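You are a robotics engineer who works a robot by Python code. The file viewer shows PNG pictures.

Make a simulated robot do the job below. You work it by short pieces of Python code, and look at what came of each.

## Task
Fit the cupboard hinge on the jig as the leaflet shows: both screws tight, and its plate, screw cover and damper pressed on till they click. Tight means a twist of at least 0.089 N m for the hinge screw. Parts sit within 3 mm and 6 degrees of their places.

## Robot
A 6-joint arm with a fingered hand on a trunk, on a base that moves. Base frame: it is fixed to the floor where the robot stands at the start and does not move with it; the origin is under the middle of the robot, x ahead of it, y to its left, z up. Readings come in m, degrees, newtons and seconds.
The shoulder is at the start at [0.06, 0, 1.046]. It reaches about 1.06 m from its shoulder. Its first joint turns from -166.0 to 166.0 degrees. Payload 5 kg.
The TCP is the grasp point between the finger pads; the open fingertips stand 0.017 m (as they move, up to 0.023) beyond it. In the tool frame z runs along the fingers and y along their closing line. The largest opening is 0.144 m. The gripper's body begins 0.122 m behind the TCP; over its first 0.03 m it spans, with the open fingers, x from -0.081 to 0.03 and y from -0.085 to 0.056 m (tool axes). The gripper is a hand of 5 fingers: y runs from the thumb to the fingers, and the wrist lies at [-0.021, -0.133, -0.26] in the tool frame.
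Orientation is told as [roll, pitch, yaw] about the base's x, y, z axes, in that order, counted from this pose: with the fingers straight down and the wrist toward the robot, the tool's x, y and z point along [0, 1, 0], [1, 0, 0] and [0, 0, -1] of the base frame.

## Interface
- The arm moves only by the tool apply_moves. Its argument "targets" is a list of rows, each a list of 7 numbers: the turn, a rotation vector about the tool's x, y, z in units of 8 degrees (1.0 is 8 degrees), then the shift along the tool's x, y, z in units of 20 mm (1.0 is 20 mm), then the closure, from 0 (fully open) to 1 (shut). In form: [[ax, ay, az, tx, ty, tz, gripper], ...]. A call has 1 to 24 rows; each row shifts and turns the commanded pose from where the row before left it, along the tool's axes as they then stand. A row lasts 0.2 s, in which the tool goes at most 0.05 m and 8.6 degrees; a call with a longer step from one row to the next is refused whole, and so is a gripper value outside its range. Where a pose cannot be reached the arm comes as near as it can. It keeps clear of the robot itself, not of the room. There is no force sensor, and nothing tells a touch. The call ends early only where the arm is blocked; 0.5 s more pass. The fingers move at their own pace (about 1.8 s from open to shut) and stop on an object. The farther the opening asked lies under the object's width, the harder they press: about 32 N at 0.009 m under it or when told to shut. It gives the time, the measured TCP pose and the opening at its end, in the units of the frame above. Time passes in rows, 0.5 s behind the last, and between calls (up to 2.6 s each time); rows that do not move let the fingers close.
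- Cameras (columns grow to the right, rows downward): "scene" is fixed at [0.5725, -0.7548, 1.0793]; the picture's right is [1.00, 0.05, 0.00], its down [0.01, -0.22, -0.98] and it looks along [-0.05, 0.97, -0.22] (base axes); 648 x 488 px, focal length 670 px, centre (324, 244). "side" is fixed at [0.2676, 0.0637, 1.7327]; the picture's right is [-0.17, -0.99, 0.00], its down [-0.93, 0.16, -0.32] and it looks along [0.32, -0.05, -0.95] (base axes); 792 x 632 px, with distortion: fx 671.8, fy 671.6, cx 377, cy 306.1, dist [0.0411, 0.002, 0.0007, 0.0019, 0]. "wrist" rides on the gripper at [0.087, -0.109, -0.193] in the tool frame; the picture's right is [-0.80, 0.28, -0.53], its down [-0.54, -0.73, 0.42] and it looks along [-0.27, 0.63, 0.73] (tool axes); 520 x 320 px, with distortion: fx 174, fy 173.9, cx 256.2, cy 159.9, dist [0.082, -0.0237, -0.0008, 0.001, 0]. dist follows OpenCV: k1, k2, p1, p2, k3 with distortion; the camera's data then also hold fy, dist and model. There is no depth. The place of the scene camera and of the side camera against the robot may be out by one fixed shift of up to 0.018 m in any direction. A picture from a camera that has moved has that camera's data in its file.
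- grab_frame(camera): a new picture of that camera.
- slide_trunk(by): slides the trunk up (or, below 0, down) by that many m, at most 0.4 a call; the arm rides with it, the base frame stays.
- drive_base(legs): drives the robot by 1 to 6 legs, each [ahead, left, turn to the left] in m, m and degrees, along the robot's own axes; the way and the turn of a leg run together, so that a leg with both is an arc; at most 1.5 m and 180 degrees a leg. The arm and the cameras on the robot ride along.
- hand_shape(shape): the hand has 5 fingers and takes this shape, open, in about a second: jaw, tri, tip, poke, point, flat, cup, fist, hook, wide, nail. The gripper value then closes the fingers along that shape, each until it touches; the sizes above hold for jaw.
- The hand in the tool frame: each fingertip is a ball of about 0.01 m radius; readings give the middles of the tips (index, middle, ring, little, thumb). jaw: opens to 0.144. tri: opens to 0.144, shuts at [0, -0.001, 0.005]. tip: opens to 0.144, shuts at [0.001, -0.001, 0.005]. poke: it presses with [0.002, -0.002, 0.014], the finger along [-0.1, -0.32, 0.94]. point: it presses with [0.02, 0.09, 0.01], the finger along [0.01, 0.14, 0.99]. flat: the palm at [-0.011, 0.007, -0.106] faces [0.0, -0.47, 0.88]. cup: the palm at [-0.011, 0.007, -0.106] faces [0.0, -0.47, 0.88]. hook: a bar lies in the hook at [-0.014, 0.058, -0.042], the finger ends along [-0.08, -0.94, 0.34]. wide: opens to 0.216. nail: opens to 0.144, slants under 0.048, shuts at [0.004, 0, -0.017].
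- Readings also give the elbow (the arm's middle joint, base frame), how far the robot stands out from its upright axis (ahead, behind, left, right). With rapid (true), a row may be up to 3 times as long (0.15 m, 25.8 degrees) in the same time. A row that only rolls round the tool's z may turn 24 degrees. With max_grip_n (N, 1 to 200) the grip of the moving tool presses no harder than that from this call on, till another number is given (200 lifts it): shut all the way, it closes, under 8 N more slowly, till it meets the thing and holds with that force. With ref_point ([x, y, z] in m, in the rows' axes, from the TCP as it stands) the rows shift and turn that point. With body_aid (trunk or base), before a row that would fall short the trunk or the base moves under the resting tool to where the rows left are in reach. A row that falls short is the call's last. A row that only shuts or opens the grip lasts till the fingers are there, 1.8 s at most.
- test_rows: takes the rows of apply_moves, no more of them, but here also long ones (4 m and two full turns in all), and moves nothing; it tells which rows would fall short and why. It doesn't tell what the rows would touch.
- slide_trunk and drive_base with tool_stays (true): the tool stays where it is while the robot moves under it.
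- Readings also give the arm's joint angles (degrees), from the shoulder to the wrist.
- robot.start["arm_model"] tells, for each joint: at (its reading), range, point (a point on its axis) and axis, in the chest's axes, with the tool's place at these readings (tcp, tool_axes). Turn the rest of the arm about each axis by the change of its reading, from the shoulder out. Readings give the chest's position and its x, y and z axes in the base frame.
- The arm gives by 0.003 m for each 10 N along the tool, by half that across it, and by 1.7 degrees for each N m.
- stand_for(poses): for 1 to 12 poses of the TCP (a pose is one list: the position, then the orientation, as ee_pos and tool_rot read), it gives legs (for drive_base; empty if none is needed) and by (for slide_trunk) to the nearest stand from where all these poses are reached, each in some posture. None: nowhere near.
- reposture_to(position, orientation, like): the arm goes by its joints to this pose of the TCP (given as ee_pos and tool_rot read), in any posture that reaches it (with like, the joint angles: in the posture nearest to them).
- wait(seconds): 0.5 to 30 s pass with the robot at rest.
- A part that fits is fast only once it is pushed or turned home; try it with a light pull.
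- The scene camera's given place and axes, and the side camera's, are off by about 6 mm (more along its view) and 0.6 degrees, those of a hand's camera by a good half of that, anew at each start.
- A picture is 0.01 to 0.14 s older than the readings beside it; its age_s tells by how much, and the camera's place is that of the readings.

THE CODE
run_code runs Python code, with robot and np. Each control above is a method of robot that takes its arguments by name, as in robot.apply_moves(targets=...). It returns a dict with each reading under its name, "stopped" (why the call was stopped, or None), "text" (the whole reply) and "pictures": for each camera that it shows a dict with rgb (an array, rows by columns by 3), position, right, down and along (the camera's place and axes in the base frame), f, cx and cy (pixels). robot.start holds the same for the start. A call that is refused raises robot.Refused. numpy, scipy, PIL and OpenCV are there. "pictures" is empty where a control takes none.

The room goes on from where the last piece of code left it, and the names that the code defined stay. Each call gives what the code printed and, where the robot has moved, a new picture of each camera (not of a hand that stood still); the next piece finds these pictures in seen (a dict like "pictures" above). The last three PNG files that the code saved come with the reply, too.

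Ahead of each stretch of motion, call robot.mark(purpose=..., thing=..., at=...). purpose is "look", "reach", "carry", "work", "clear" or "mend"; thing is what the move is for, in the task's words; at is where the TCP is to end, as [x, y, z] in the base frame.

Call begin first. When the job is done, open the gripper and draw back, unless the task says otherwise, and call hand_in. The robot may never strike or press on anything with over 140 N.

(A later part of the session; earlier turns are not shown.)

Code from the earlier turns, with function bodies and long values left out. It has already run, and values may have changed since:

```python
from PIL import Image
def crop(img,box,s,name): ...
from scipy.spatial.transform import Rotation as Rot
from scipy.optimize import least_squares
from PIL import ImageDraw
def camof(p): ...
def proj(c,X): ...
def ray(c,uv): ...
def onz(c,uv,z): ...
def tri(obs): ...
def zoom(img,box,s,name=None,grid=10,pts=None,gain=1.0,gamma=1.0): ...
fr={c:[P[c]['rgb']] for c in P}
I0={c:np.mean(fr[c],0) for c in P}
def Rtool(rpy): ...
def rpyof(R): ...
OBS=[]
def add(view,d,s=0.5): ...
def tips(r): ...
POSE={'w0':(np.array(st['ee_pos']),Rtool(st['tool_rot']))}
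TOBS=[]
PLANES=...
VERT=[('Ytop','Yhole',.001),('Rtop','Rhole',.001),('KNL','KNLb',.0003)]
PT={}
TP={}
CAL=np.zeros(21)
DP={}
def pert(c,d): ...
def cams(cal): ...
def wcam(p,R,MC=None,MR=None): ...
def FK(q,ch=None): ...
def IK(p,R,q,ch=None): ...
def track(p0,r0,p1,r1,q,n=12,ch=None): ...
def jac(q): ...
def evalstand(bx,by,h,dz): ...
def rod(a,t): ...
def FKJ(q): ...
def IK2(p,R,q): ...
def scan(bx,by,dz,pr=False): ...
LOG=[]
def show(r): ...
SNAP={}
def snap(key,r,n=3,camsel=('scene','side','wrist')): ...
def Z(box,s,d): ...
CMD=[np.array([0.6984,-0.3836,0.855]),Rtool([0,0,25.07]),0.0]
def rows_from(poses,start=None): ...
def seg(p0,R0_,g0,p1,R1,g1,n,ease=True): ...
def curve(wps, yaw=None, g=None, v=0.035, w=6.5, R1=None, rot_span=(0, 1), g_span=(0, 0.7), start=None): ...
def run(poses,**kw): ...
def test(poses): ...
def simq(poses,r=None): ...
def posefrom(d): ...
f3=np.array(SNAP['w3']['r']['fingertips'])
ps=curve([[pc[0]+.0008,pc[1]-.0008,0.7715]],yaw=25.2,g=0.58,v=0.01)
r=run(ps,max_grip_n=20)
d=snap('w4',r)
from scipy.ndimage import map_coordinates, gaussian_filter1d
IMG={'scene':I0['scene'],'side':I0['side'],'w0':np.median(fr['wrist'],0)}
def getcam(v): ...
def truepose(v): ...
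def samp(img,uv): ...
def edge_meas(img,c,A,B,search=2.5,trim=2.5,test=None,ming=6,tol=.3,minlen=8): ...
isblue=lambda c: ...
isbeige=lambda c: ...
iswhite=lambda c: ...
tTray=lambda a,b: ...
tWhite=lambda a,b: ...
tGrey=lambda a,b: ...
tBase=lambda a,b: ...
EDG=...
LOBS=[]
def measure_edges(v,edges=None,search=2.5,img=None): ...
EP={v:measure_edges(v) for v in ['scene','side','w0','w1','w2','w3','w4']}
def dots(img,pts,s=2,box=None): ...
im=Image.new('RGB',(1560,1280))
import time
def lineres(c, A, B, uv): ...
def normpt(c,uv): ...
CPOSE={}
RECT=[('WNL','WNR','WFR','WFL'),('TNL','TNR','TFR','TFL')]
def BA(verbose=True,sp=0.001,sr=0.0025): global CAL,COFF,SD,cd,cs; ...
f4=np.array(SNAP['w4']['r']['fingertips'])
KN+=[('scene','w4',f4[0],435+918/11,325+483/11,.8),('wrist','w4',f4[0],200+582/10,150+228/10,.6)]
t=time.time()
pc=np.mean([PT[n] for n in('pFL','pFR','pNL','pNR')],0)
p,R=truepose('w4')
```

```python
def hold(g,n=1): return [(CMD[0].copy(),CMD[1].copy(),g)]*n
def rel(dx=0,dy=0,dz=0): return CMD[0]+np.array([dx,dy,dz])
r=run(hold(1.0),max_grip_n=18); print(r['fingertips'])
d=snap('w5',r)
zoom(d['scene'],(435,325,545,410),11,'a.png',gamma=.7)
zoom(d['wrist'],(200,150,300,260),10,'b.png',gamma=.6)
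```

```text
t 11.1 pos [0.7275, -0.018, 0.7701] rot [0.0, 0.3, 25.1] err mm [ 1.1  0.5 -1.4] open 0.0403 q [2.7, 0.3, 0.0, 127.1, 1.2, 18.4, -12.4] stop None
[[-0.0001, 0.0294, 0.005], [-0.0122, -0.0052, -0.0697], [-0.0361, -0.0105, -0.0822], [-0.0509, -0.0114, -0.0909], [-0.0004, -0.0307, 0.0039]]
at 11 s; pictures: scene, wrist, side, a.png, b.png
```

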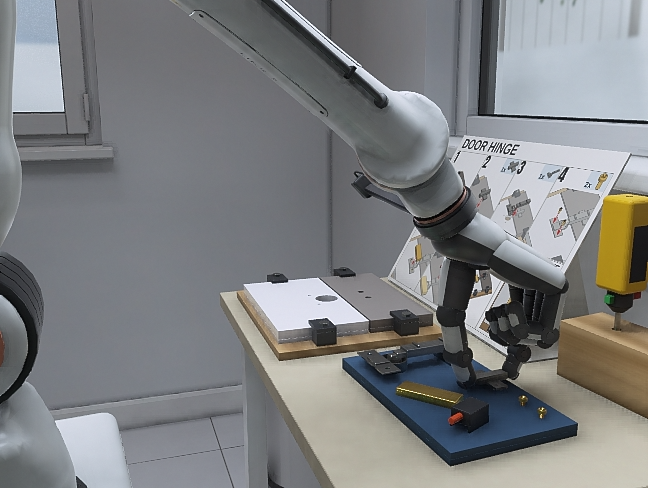

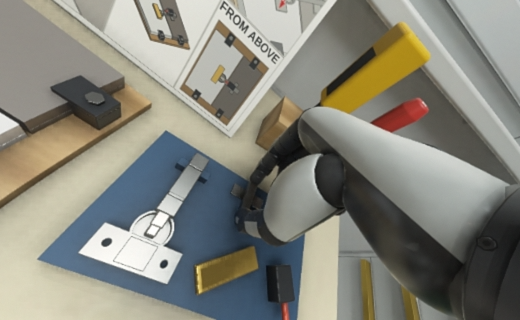

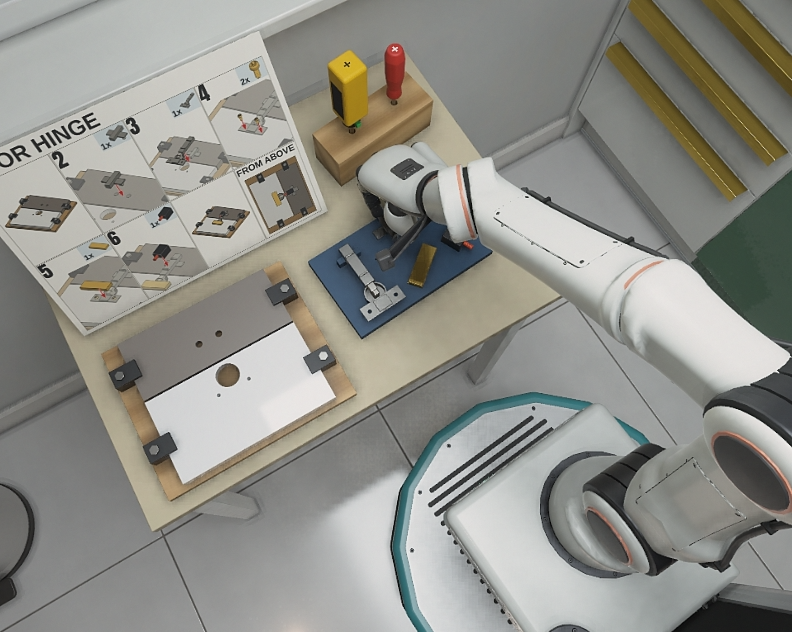

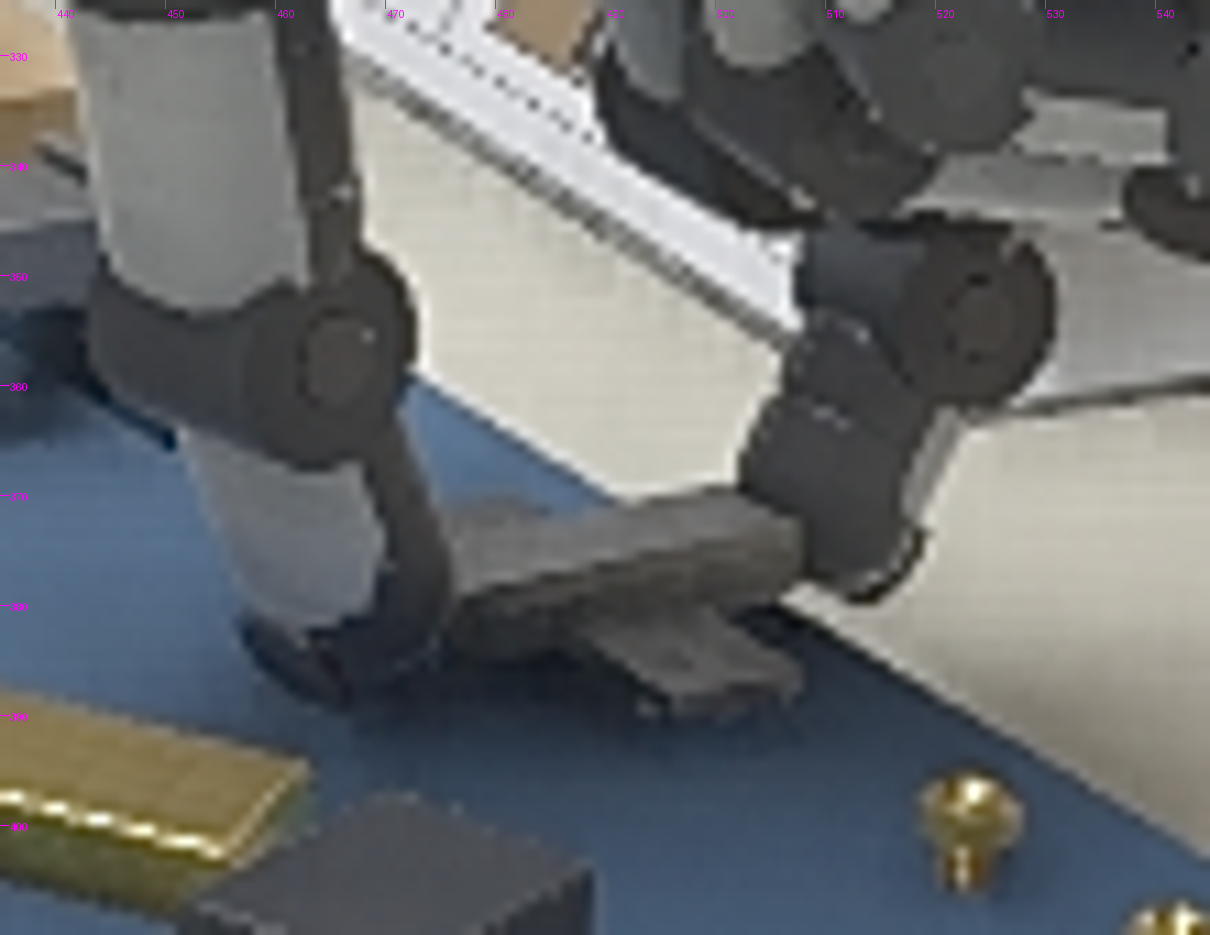

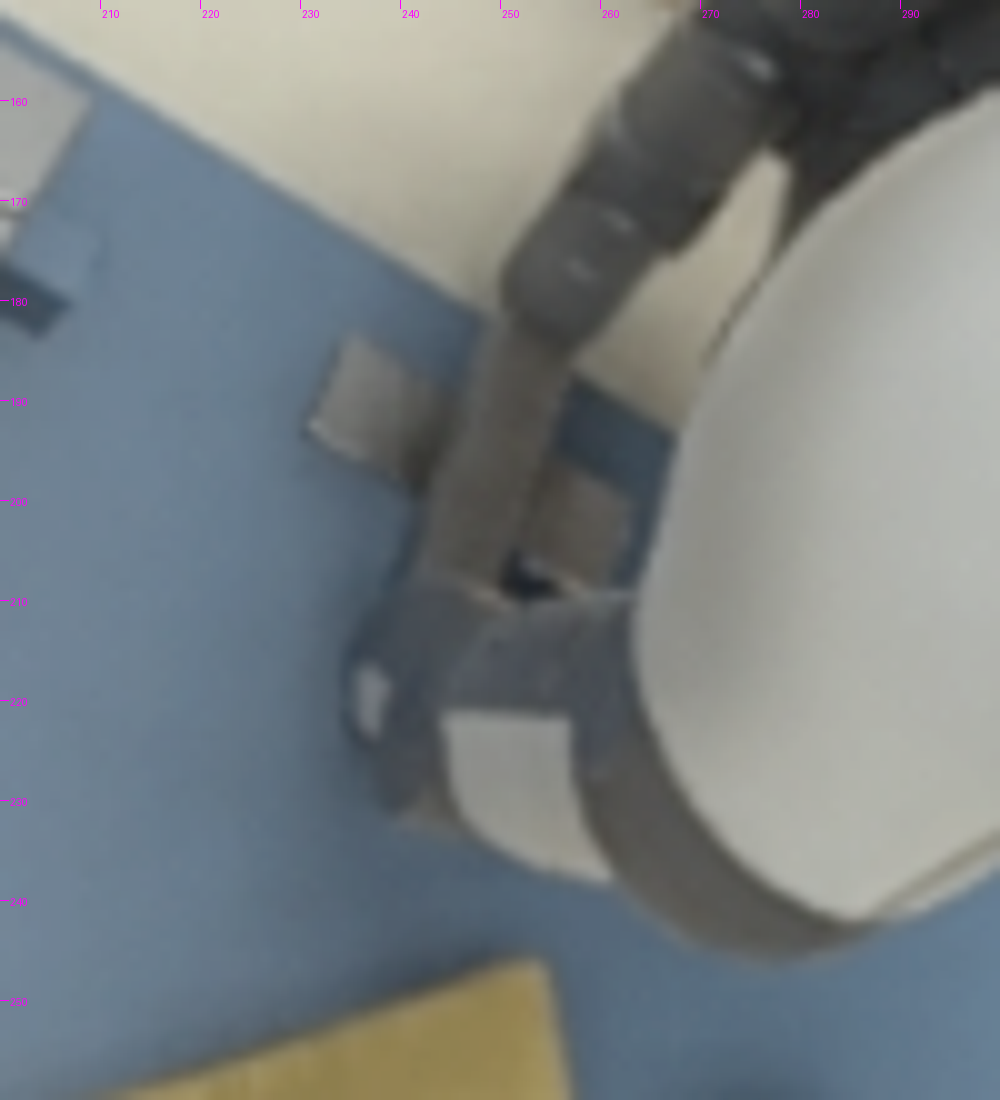

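```python
ph=(PT['PL']+PT['PR'])/2
robot.mark(purpose='carry',thing='hinge plate',at=[float(ph[0]),float(ph[1]),0.785])
r=run(curve([rel(dz=.035)],v=0.008)); print(r['fingertips'])
d=snap('w6',r)
zoom(d['scene'],(435,295,545,400),11,'a.png',gamma=.7)
zoom(d['wrist'],(200,150,300,260),10,'b.png',gamma=.6)
```

```text
t 12.4 pos [0.7266, -0.0165, 0.8064] rot [0.0, -0.1, 25.1] err mm [ 0.2  2.  -0.1] open 0.0391 q [2.6, -2.8, 0.0, 124.9, -1.9, 24.2, -12.1] stop None
[[0.0005, 0.0269, 0.0064], [-0.0121, -0.0033, -0.0836], [-0.0356, -0.0072, -0.0931], [-0.0521, -0.0076, -0.0998], [0.0, -0.0308, 0.0037]]
at 12 s; pictures: scene, wrist, side, a.png, b.png
```

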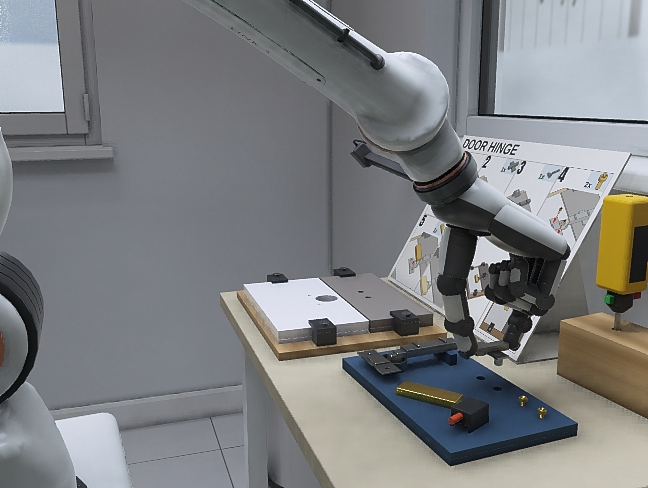

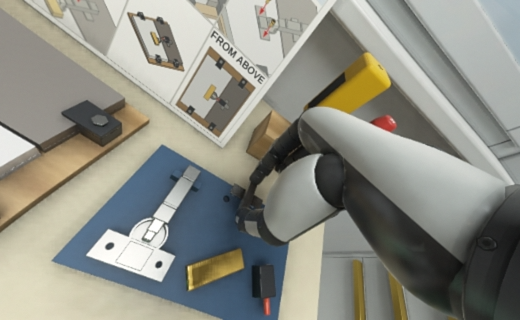

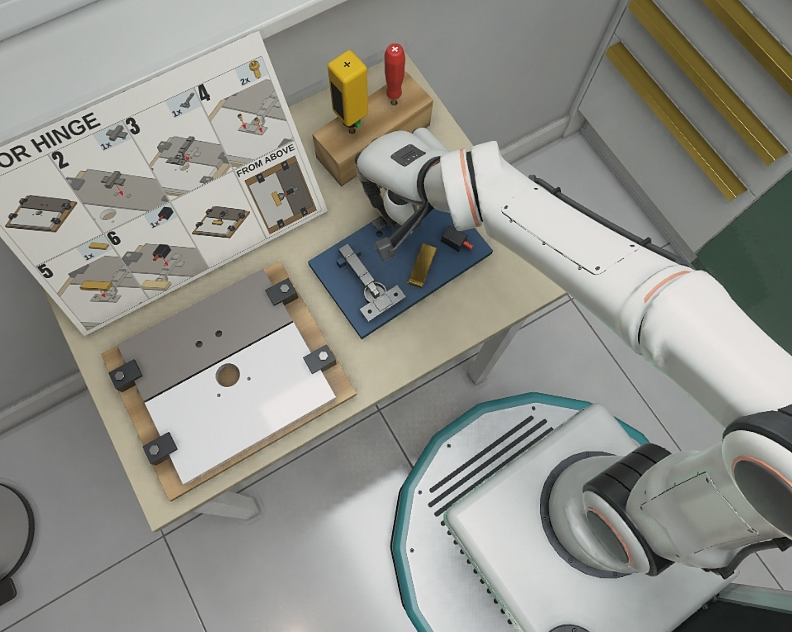

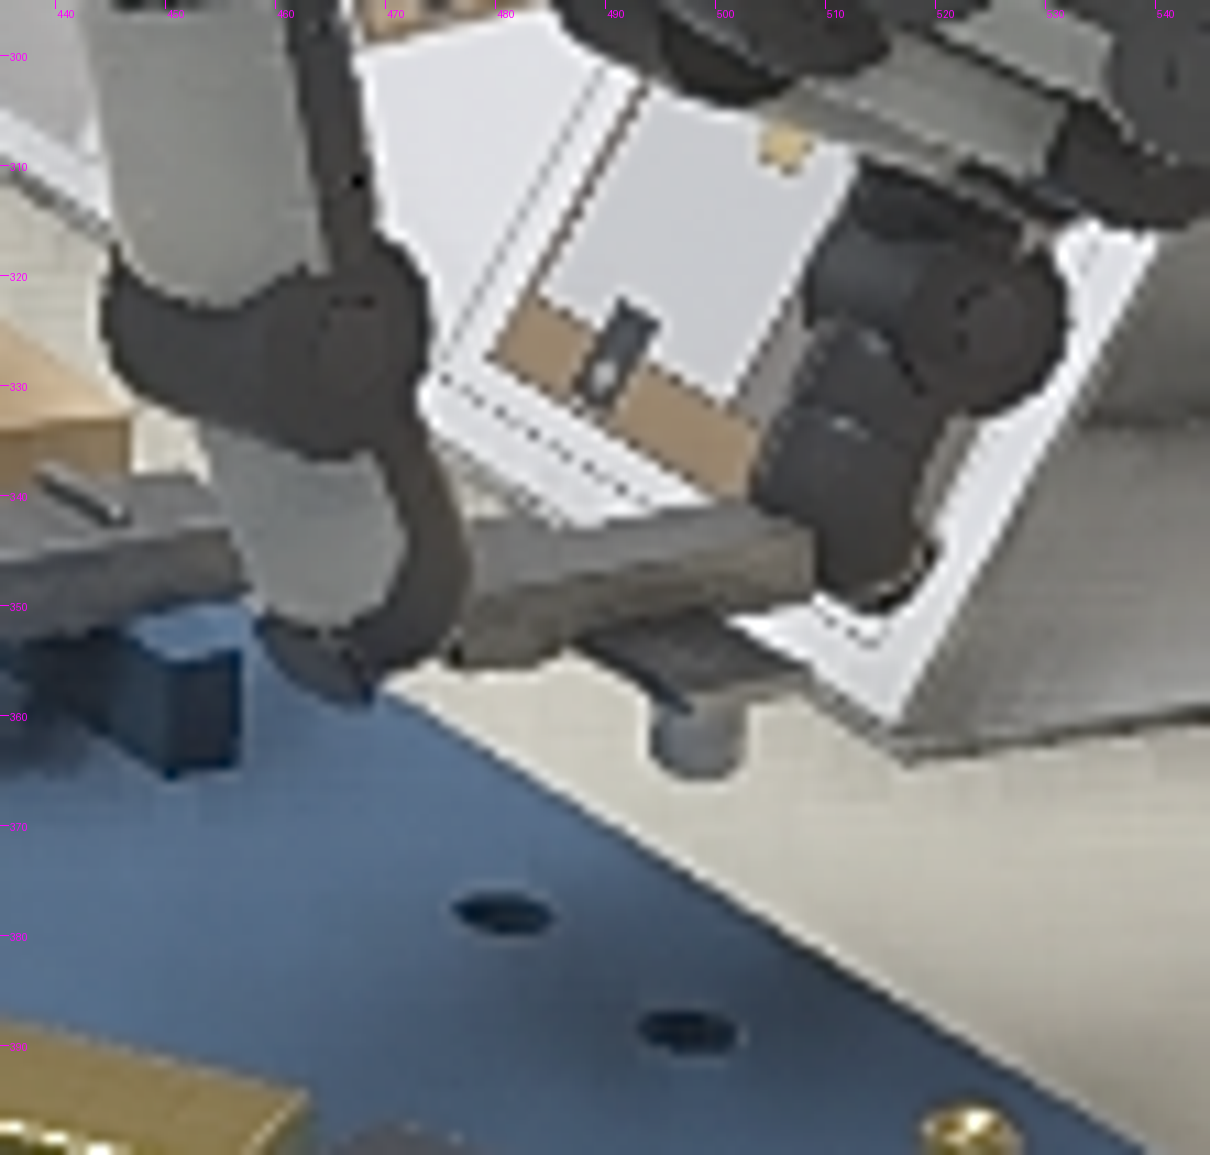

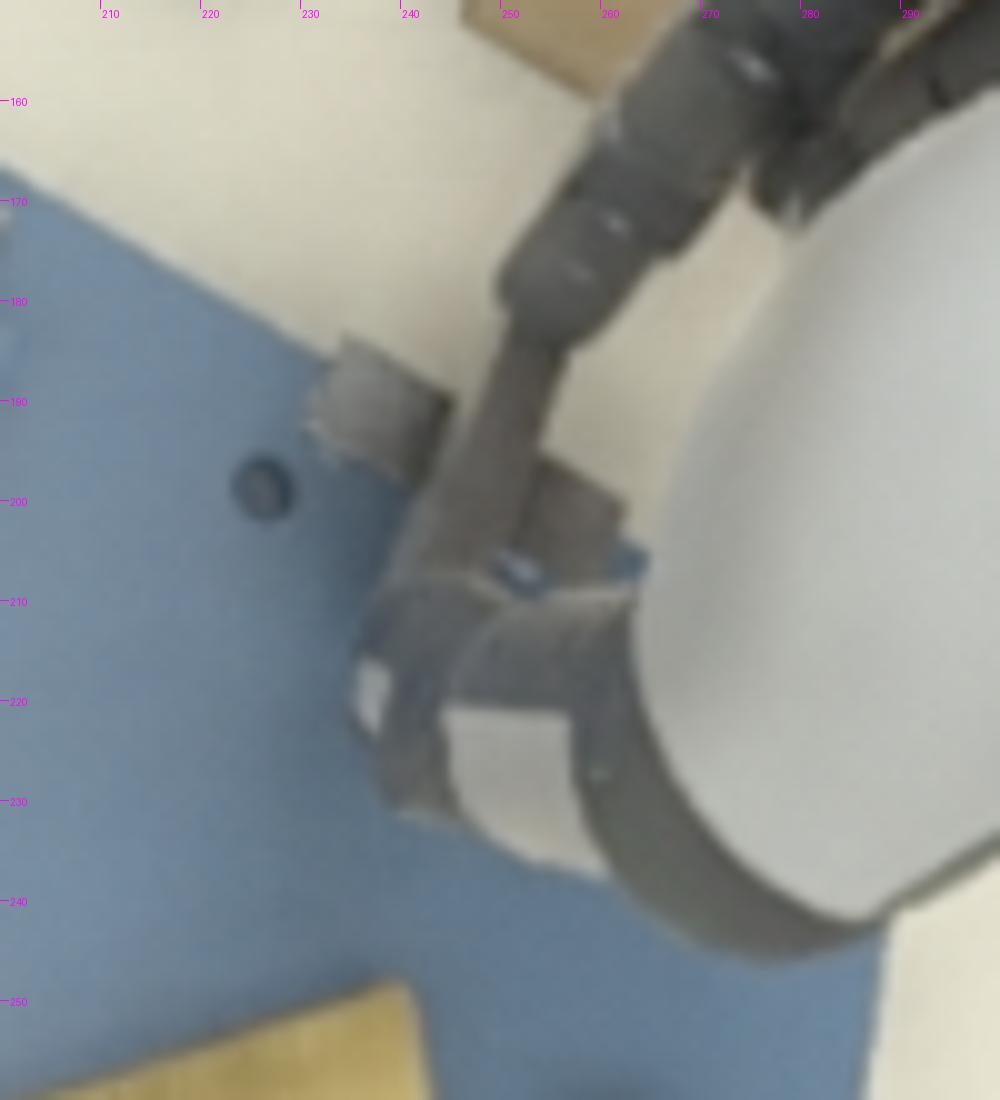

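```python
def ang(v): return np.degrees(np.arctan2(v[1],v[0]))
JY=ang(PT['WFL']-PT['WFR'])-90; TY=ang(PT['TFL']-PT['TFR'])-90; print(JY,TY,ang(PT['PL']-PT['PR'])-90)
def regview(k,free=True):
    d=SNAP[k]; POSE[k]=posefrom(d); IMG[k]=d['wrist']
    if free: CPOSE[k]=(CMD[0].copy(),CMD[1].copy())
regview('w6')
ps=curve([rel(dz=.025)+[-.02,.04,0],[ph[0]+.02,ph[1]-.05,0.83],[ph[0],ph[1]-.0005,0.805]],yaw=JY+(25.2-TY),v=0.03)
test(ps); simq(ps)
r=run(ps); d=snap('w7',r); regview('w7')
zoom(d['scene'],(315,230,415,310),12,'a.png',gamma=.7)
zoom(d['wrist'],(130,130,300,310),7,'b.png',gamma=.8,pts=proj(getcam('w7'),np.array(list(PT.values()))))
```

```text
20.660447829461788 25.04419541869035 20.781761595827376
every row is in reach
fingertips at the last pose, as now bent (base frame): [[0.611, 0.287, 0.799], [0.587, 0.263, 0.889], [0.591, 0.24, 0.898], [0.596, 0.224, 0.905], [0.557, 0.265, 0.801]]
end q [-39.  14.   0. 106. -53.  46.  59.] minsv 0.049 max dq 9.5 e 0.0
t 15.8 pos [0.5855, 0.2764, 0.8042] rot [0.1, 0.0, 21.1] err mm [-0.5  1.2 -0.8] open 0.0391 q [-39.4, 13.6, 0.0, 105.5, -52.2, 45.9, 58.4] stop None
at 16 s; pictures: scene, wrist, side, a.png, b.png
```

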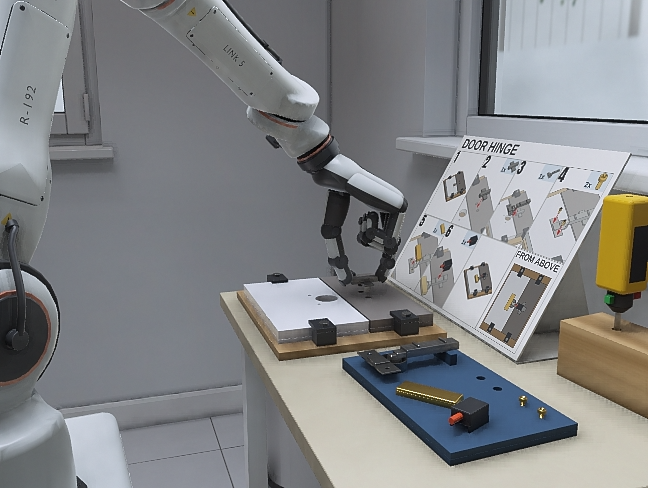

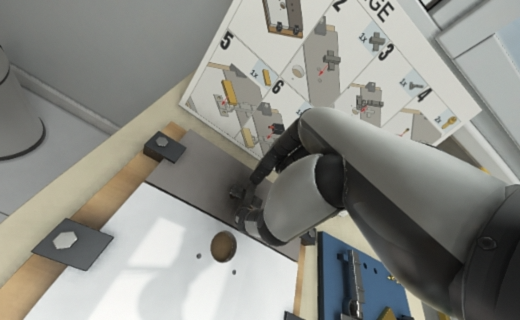

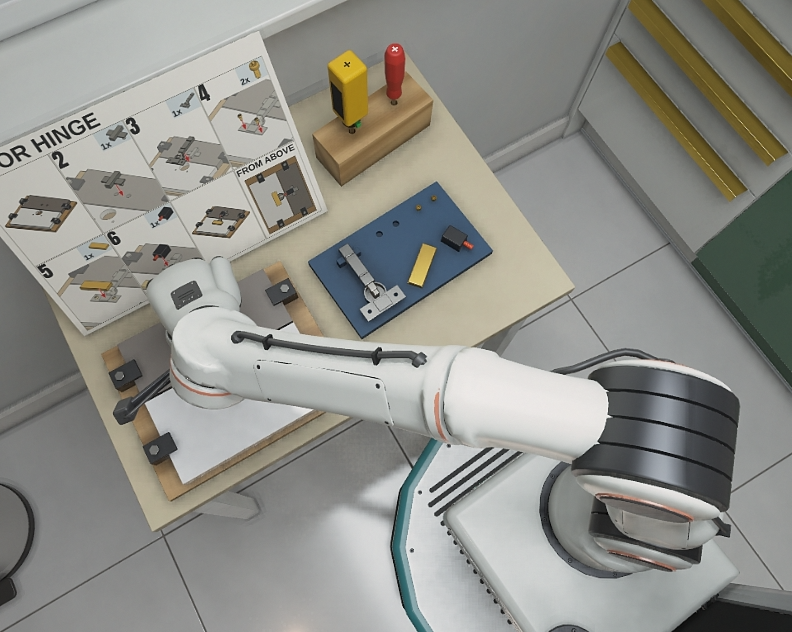

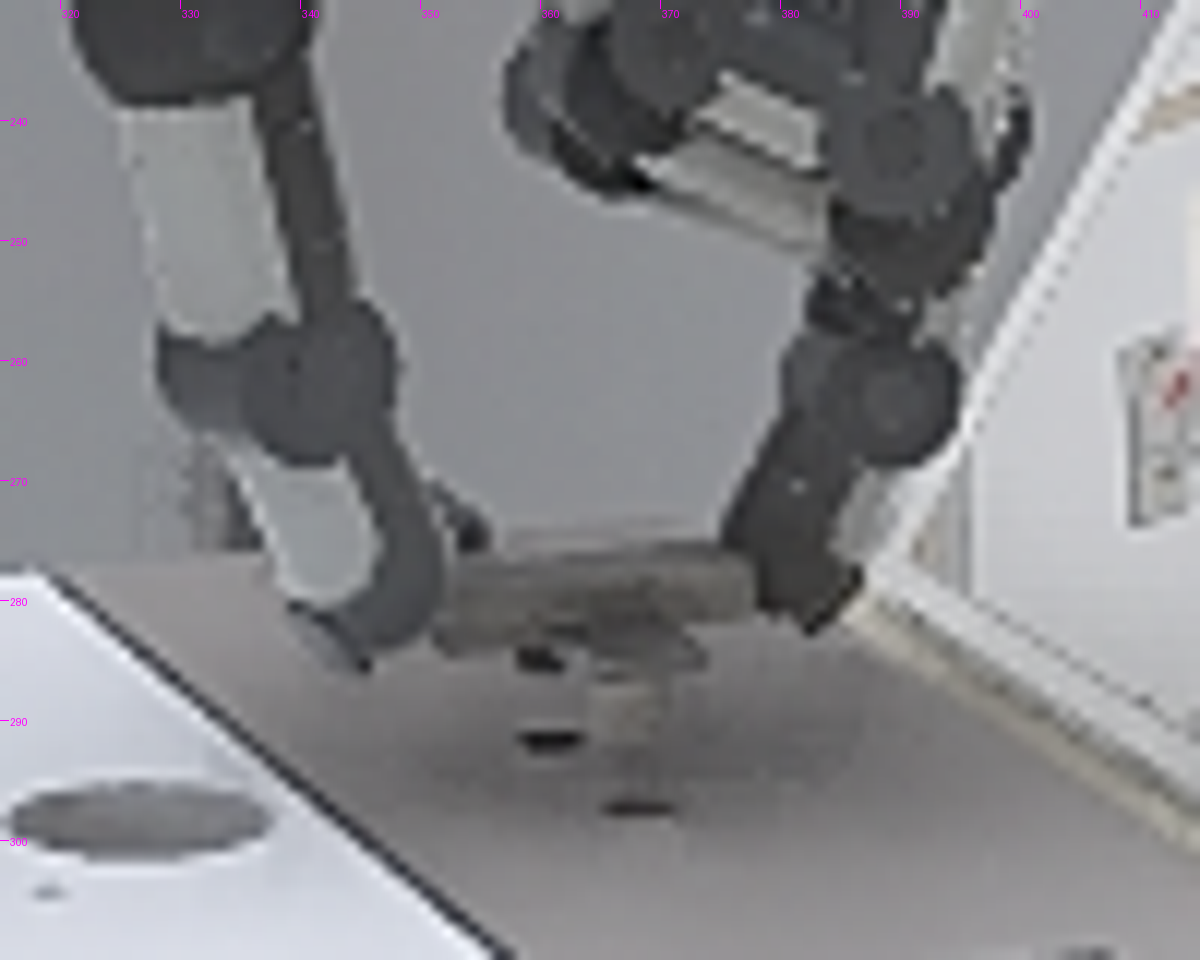

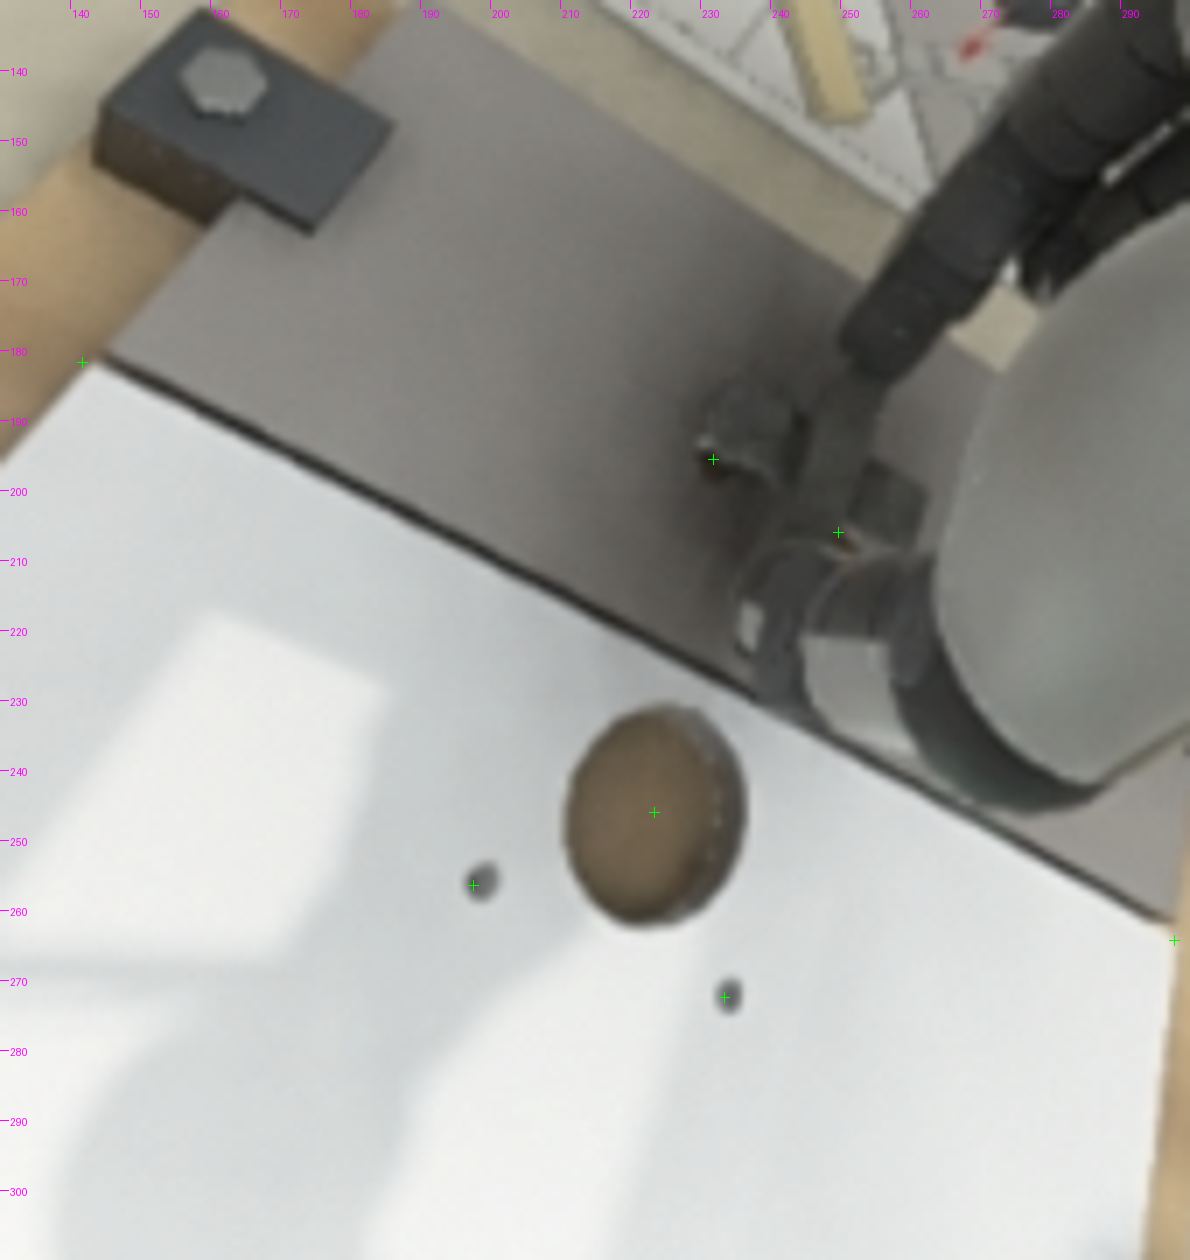

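```python
def circ_meas(img,c,C,rad,search=2.0,n=48,arc=None,ming=5,fixr=False,pol=None):
    # fits a level circle at height C[2]; returns centre, radius, count
    C=np.array(C,float)
    for it in range(3):
        th=np.linspace(0,2*np.pi,n,endpoint=False) if arc is None else np.radians(np.linspace(arc[0],arc[1],n))
        e=np.c_[np.cos(th),np.sin(th),0*th]; u=proj(c,C+rad*e); t=proj(c,C+rad*np.c_[np.cos(th+.01),np.sin(th+.01),0*th])-u; t/=np.linalg.norm(t,axis=1)[:,None]
        nr=np.c_[-t[:,1],t[:,0]]; nr*=np.sign(((u-proj(c,C))*nr).sum(1))[:,None]
        o=np.arange(-search-1.5,search+1.51,.125); pr=samp(img,u[:,None]+nr[:,None]*o[None,:,None]); dg=gaussian_filter1d(pr,3,axis=1,order=1)*8
        g=np.linalg.norm(dg,axis=2) if pol is None else np.clip(pol*dg.sum(2)/1.73,0,None)
        P_=[]
        for i in range(n):
            j=12+np.argmax(g[i,12:-12]); 
            if g[i,j]<ming: continue
            w=np.clip(g[i,j-10:j+11]-.55*g[i,j],0,None); P_.append(onz(c,u[i]+nr[i]*(w*o[j-10:j+11]).sum()/w.sum(),C[2])[:2])
        P_=np.array(P_); f=lambda x:np.linalg.norm(P_-x[:2],axis=1)-(rad if fixr else x[2])
        s=least_squares(f,np.r_[C[:2],rad],loss='cauchy',f_scale=.0003,x_scale=.001); C[:2]=s.x[:2]; rad=rad if fixr else s.x[2]; search=max(1,search*.7)
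    return C,rad,len(P_),np.median(np.abs(s.fun))
def holeobs(v,name,rad,img=None,s=.2,**kw):
    c=getcam(v); C,rr,n,e=circ_meas(IMG[v] if img is None else img,c,PT[name],rad,**kw); uv=proj(c,C); print(v,name,uv.round(2),'r',round(rr*1e3,2),n,round(e*1e3,2),'d',((C-PT[name])*1e3).round(1)); add(v,{name:(uv[0],uv[1],s)})
for n,rad in (('cup',.0175),('SL',.003),('SR',.003)): holeobs('w7',n,rad,pol=1); holeobs('side',n,rad,pol=1)
for n in ('PL','PR'): holeobs('side',n,.005,pol=1)
add('scene',dict(qL=(435+503/11,295+914/11,.3),qR=(435+688/11,295+1032/11,.3))); add('w6',dict(qL=(226.3,198.8,.3)))
for n,uv in (('qL',(379.3,234)),('qR',(395.8,223.5))): PT[n]=onz(cd,uv,PT['TNL'][2]); holeobs('side',n,.005,img=SNAP['w7']['side'],pol=1)
PLANES[2]+=['qL','qR']
for v in('w6','w7'): measure_edges(v)
BA(False)
for v in('w6','w7'): measure_edges(v,search=1.5)
BA()
for n in ('cup','SL','SR','PL','PR','qL','qR'): print(n,PT[n],(SD[n]*1e3).round(1))
p,R=truepose('w4'); pegs=[R.T@(PT[n]-p) for n in('qL','qR')]; print('pegs in tool',pegs)
p,R=truepose('w7'); print('holes in tool',[R.T@(PT[n]-p) for n in('PL','PR')])
```

```text
w7 cup [224.25 245.99] r 17.38 48 0.08 d [ 0.8 -0.7  0. ]
side cup [227.81 375.11] r 17.51 48 0.12 d [-0.1  0.   0. ]
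w7 SL [198.97 256.  ] r 2.55 48 0.06 d [ 1.3 -0.7  0. ]
side SL [218.69 395.38] r 2.47 48 0.06 d [0.  0.2 0. ]
w7 SR [234.25 272.31] r 2.35 48 0.1 d [ 0.8 -0.7  0. ]
side SR [248.93 378.64] r 2.53 48 0.08 d [-0.2 -0.   0. ]
side PL [199.1  344.25] r 5.04 48 0.07 d [-0.2 -0.1  0. ]
side PR [218.78 333.81] r 5.03 48 0.09 d [-0.3 -0.1  0. ]
side qL [379.33 234.12] r 5.45 48 0.11 d [-0.2 -0.   0. ]
side qR [395.91 223.81] r 5.37 48 0.12 d [-0.6 -0.1  0. ]
w6 TFL-TFR:79 [-0.4 -0.4]; TFR-TNR:71 [0.5 0.6]; TNR-TNL:161 [1.3 1.2]; TNL-TFL:156 [-1.1 -0.8]; WFL-WFR:34 [-0.8 -0.8]; WFR-WNR:34 [1.  1.1]; GFL-GFR:137 [-0.4 -0.5]
w7 TFL-TFR:62 [-0.1 -0.1]; TFR-TNR:28 [0.1 0. ]; TNL-TFL:81 [-0.1  0. ]; WFL-WFR:154 [-0.6 -0.5]; WFR-WNR:47 [-0.4 -0.4]; WNL-WFL:127 [1.8 1.2]; GFL-GFR:84 [-0.1 -0.1]
w6 TFL-TFR:79 [0.1 0. ]; TFR-TNR:71 [0. 0.]; TNR-TNL:165 [ 0.1 -0.1]; TNL-TFL:157 [-0. -0.]; WFL-WFR:34 [-0.  0.]; WFR-WNR:34 [-0.  0.]; GFL-GFR:137 [ 0.1 -0. ]
w7 TFL-TFR:62 [0.1 0.1]; TFR-TNR:28 [-0.  -0.2]; TNL-TFL:82 [-0.2 -0. ]; WFL-WFR:153 [-0. -0.]; WFR-WNR:47 [-0.1  0. ]; WNL-WFL:127 [-0.  0.]; GFL-GFR:83 [0. 0.]
chi2 150 n 479
shift [ 2.8842  8.1414 -2.8215] scene [-0.9221  1.4714  1.255 ] [-0.1386  0.0695 -0.3192] side [ 1.6431  0.564  -1.9604] [-0.2287  0.1934  0.0215] wrist [-4.4447 -0.4311 -1.067 ] [ 0.2418  0.0009 -0.1328]
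w0 [ 0.4032 -0.3149  1.0049] [ 0.03  0.06 -0.08] -read [0.1 0.6 0. ] -cmd 
w1 [ 0.6982 -0.3825  1.0047] [ 0.03  0.09 25.11] -read [0.4 0.5 0.2] -cmd 
w2 [ 0.6985 -0.3832  0.8549] [-0.03  0.02 25.02] -read [ 0.1  0.7 -0.2] -cmd [ 0.1  0.4 -0.1]
w3 [ 0.7252 -0.0184  0.7989] [-0.19  0.12 25.12] -read [ 0.8 -0.6 -1. ] -cmd [-0.2  0.4 -1.1]
w4 [ 0.7268 -0.018   0.7707] [ 0.03  0.13 25.1 ] -read [-0.8 -0.3  0.8] -cmd [ 0.4  0.4 -0.8]
w6 [ 0.7264 -0.0178  0.8064] [-0.   -0.04 25.08] -read [-0.2 -1.3  0. ] -cmd [ 0.1  0.7 -0.1]
w7 [0.5852 0.2766 0.8045] [ 0.06  0.01 21.06] -read [-0.3  0.2  0.3] -cmd [-0.8  1.4 -0.5]
cup [0.5271 0.2525 0.7709] [0.7 0.7 0.6]
SL [0.4998 0.2681 0.7709] [0.7 0.7 0.6]
SR [0.5168 0.2228 0.7709] [0.7 0.7 0.6]
PL [0.5806 0.2899 0.7709] [0.8 0.8 0.6]
PR [0.5918 0.2599 0.7709] [0.7 0.7 0.6]
qL [ 0.7199 -0.0034  0.7538] [0.6 0.6 0.6]
qR [ 0.7334 -0.0325  0.7538] [0.6 0.6 0.6]
pegs in tool [array([0.0162, 0.0001, 0.0169]), array([-0.0159, -0.0001,  0.0168])]
holes in tool [array([0.014 , 0.0005, 0.0336]), array([-0.018 ,  0.0002,  0.0336])]
at 16 s; pictures: none, as the robot has not moved
```

```python
def tsh(x=0,y=0,z=0): return CMD[1]@np.array([x,y,z])
tg=CMD[0]+tsh(-.00215,.00035)
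ps=curve([[tg[0],tg[1],0.801]],v=.004,yaw=rpyof(CMD[1])[2]-.2); ps+=curve([[tg[0],tg[1],0.7885]],v=.003,start=list(ps[-1]))
r=run(ps); print(r['fingertips']); d=snap('w8',r)
zoom(d['scene'],(315,240,415,320),12,'a.png',gamma=.7)
zoom(d['wrist'],(200,150,300,260),10,'b.png',gamma=.6)
```

```text
t 17.5 pos [0.5866, 0.2738, 0.79] rot [0.0, 0.2, 20.6] err mm [-0.5  0.5  1.5] open 0.0391 q [-39.3, 14.6, 0.0, 106.5, -53.6, 44.4, 61.3] stop None
[[0.0005, 0.0269, 0.0064], [-0.0121, -0.0033, -0.0836], [-0.0356, -0.0072, -0.0931], [-0.0521, -0.0076, -0.0998], [0.0, -0.0308, 0.0037]]
at 17 s; pictures: scene, wrist, side, a.png, b.png
```

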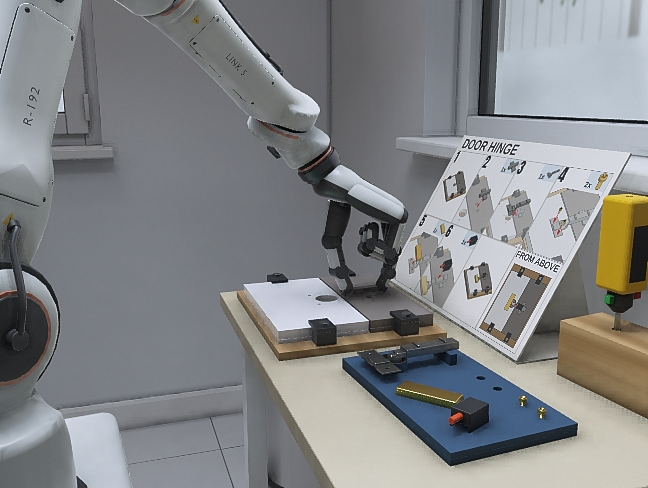

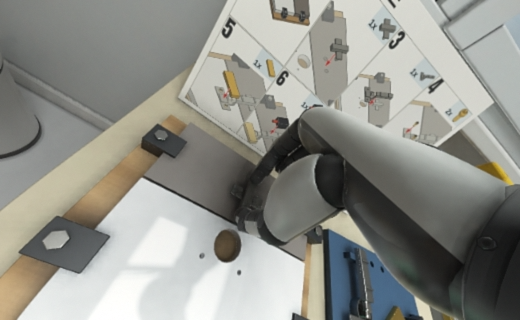

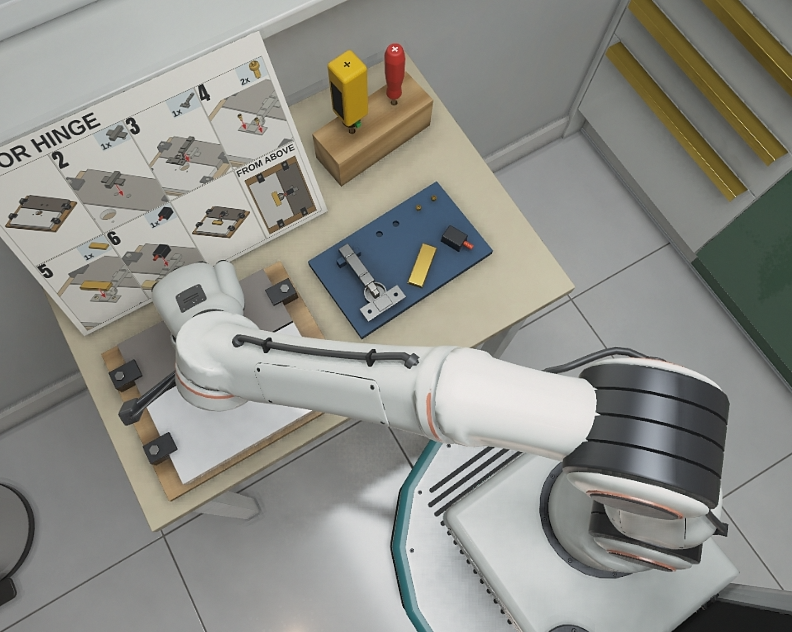

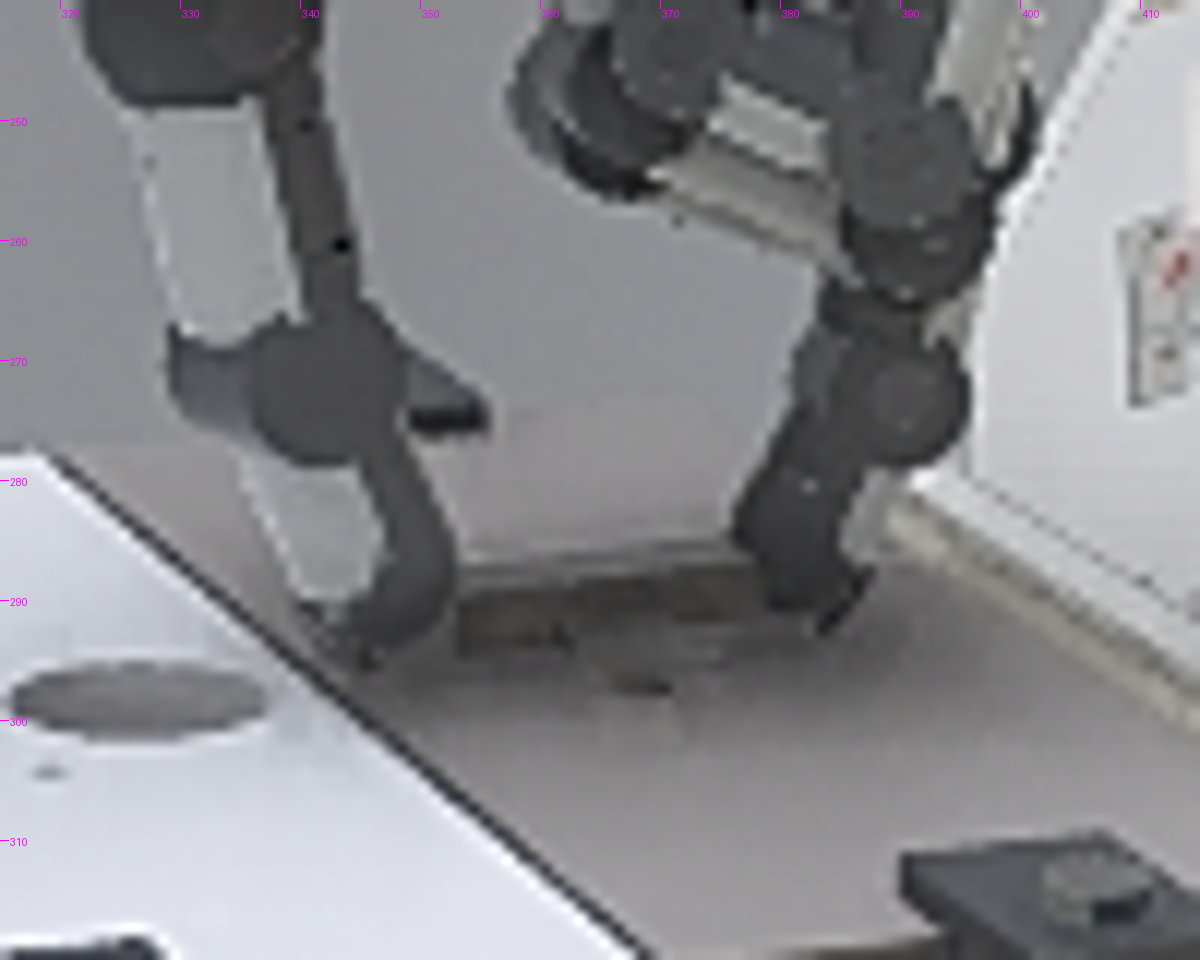

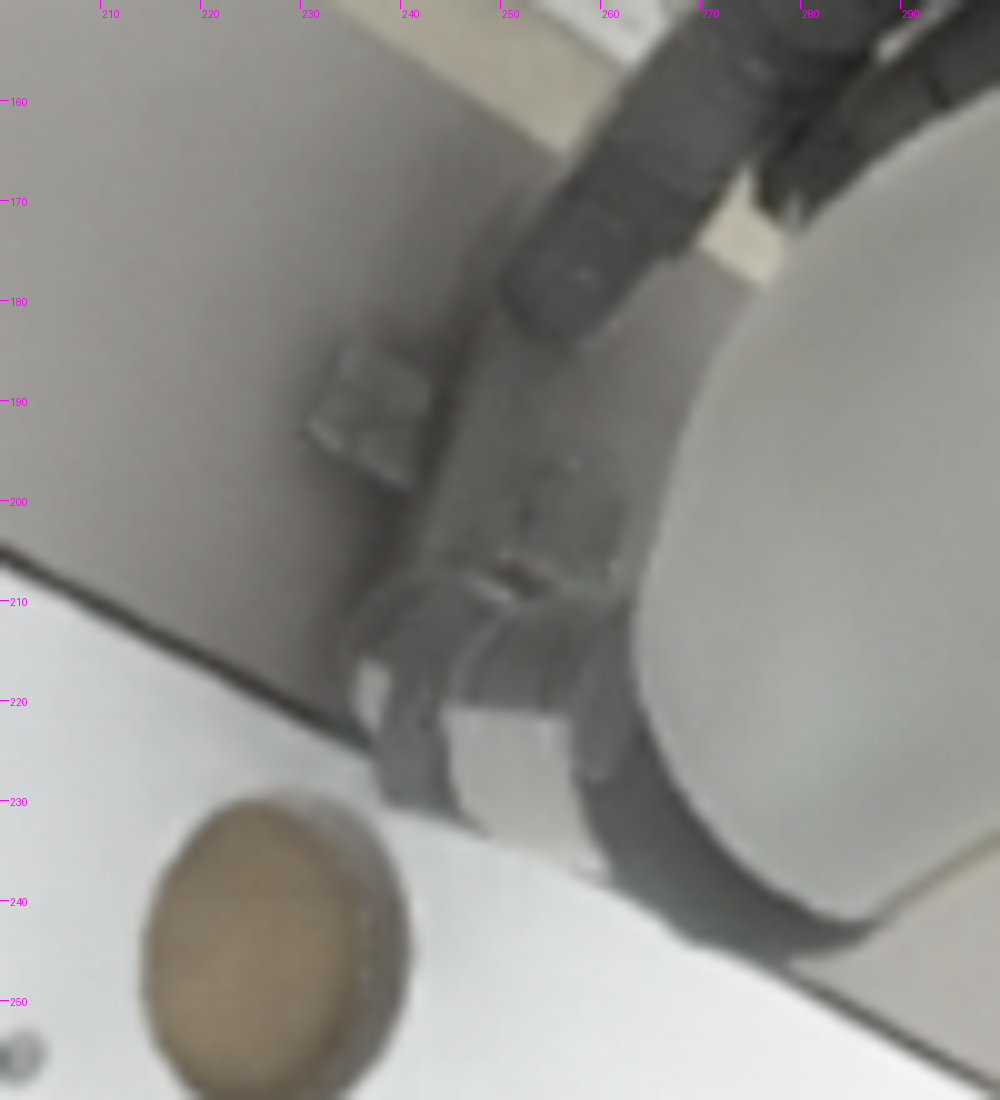

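```python
def locate(k,circles=(),free=False,edges=None,pts=None,verbose=True):
    regview(k,free); DP[k]=np.zeros(6); p0,R0_=POSE[k]
    for it,srch in enumerate((3.0,1.5)):
        import io,contextlib
        with contextlib.redirect_stdout(io.StringIO()) as so: measure_edges(k,edges=edges,search=srch)
        c=getcam(k); oo=[o for o in LOBS if o[0]==k]
        po=[(PT[n],np.array(uv[:2]),.4) for n,uv in (pts or {}).items()]
        for n,rad in circles:
            C,rr,m,e=circ_meas(IMG[k],c,PT[n],rad,search=srch,pol=1); po.append((PT[n],proj(c,C),.2))
        A=np.array([PT[o[1]] for o in oo]); B=np.array([PT[o[2]] for o in oo]); U=np.array([normpt(c,o[3:5]) for o in oo]); S=np.array([o[5] for o in oo])
        def f(x):
            cc=wcam(p0+x[:3],Rot.from_rotvec(x[3:]).as_matrix()@R0_)
            return np.concatenate([lineres(cc,A,B,U)/S if len(oo) else [],x/np.r_[[.001]*3,[.0025]*3]]+[(proj(cc,X)-uv)/s for X,uv,s in po])
        s=least_squares(f,DP[k],x_scale=.001,loss='soft_l1',f_scale=1.5); DP[k]=s.x
    sd=np.sqrt(np.diag(np.linalg.inv(s.jac.T@s.jac))); p,R=truepose(k)
    if verbose: print(k,'true',p,rpyof(R).round(2),'-cmd mm',((p-CMD[0])*1e3).round(1),'sd',(sd[:3]*1e3).round(1),'edges',len(oo)//2,'maxres',np.abs(f(s.x)).max().round(1))
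    return p,R
locate('w8',[('cup',.0175),('SL',.0025),('SR',.0025)])
robot.mark(purpose='work',thing='hinge plate',at=[float(ph[0]),float(ph[1]),0.797])
ps=hold(0.62,2); ps+=curve([[CMD[0][0],CMD[0][1],0.809]],v=.008,start=list(ps[-1])); ps+=[(ps[-1][0],ps[-1][1],1.0)]
r=run(ps); print(r['fingertips']); d=snap('w9',r)
zoom(d['scene'],(315,240,415,320),12,'a.png',gamma=.7)
zoom(d['wrist'],(200,150,300,260),10,'b.png',gamma=.6)
```

```text
w8 true [0.5864 0.2748 0.789 ] [-0.    0.08 20.57] -cmd mm [-0.7  1.6  0.5] sd [0.1 0.1 0.2] edges 7 maxres 1.3
t 22.1 pos [0.586, 0.273, 0.8103] rot [0.0, 0.2, 20.6] err mm [-1.1 -0.3  1.3] open 0.0 q [-39.2, 13.2, 0.0, 105.4, -52.1, 46.7, 57.9] stop None
[[0.0024, 0.0076, 0.0056], [-0.0129, -0.0055, -0.0672], [-0.0347, -0.0095, -0.0785], [-0.0522, -0.0125, -0.0873], [0.0006, -0.0107, 0.0047]]
at 22 s; pictures: scene, wrist, side, a.png, b.png
```

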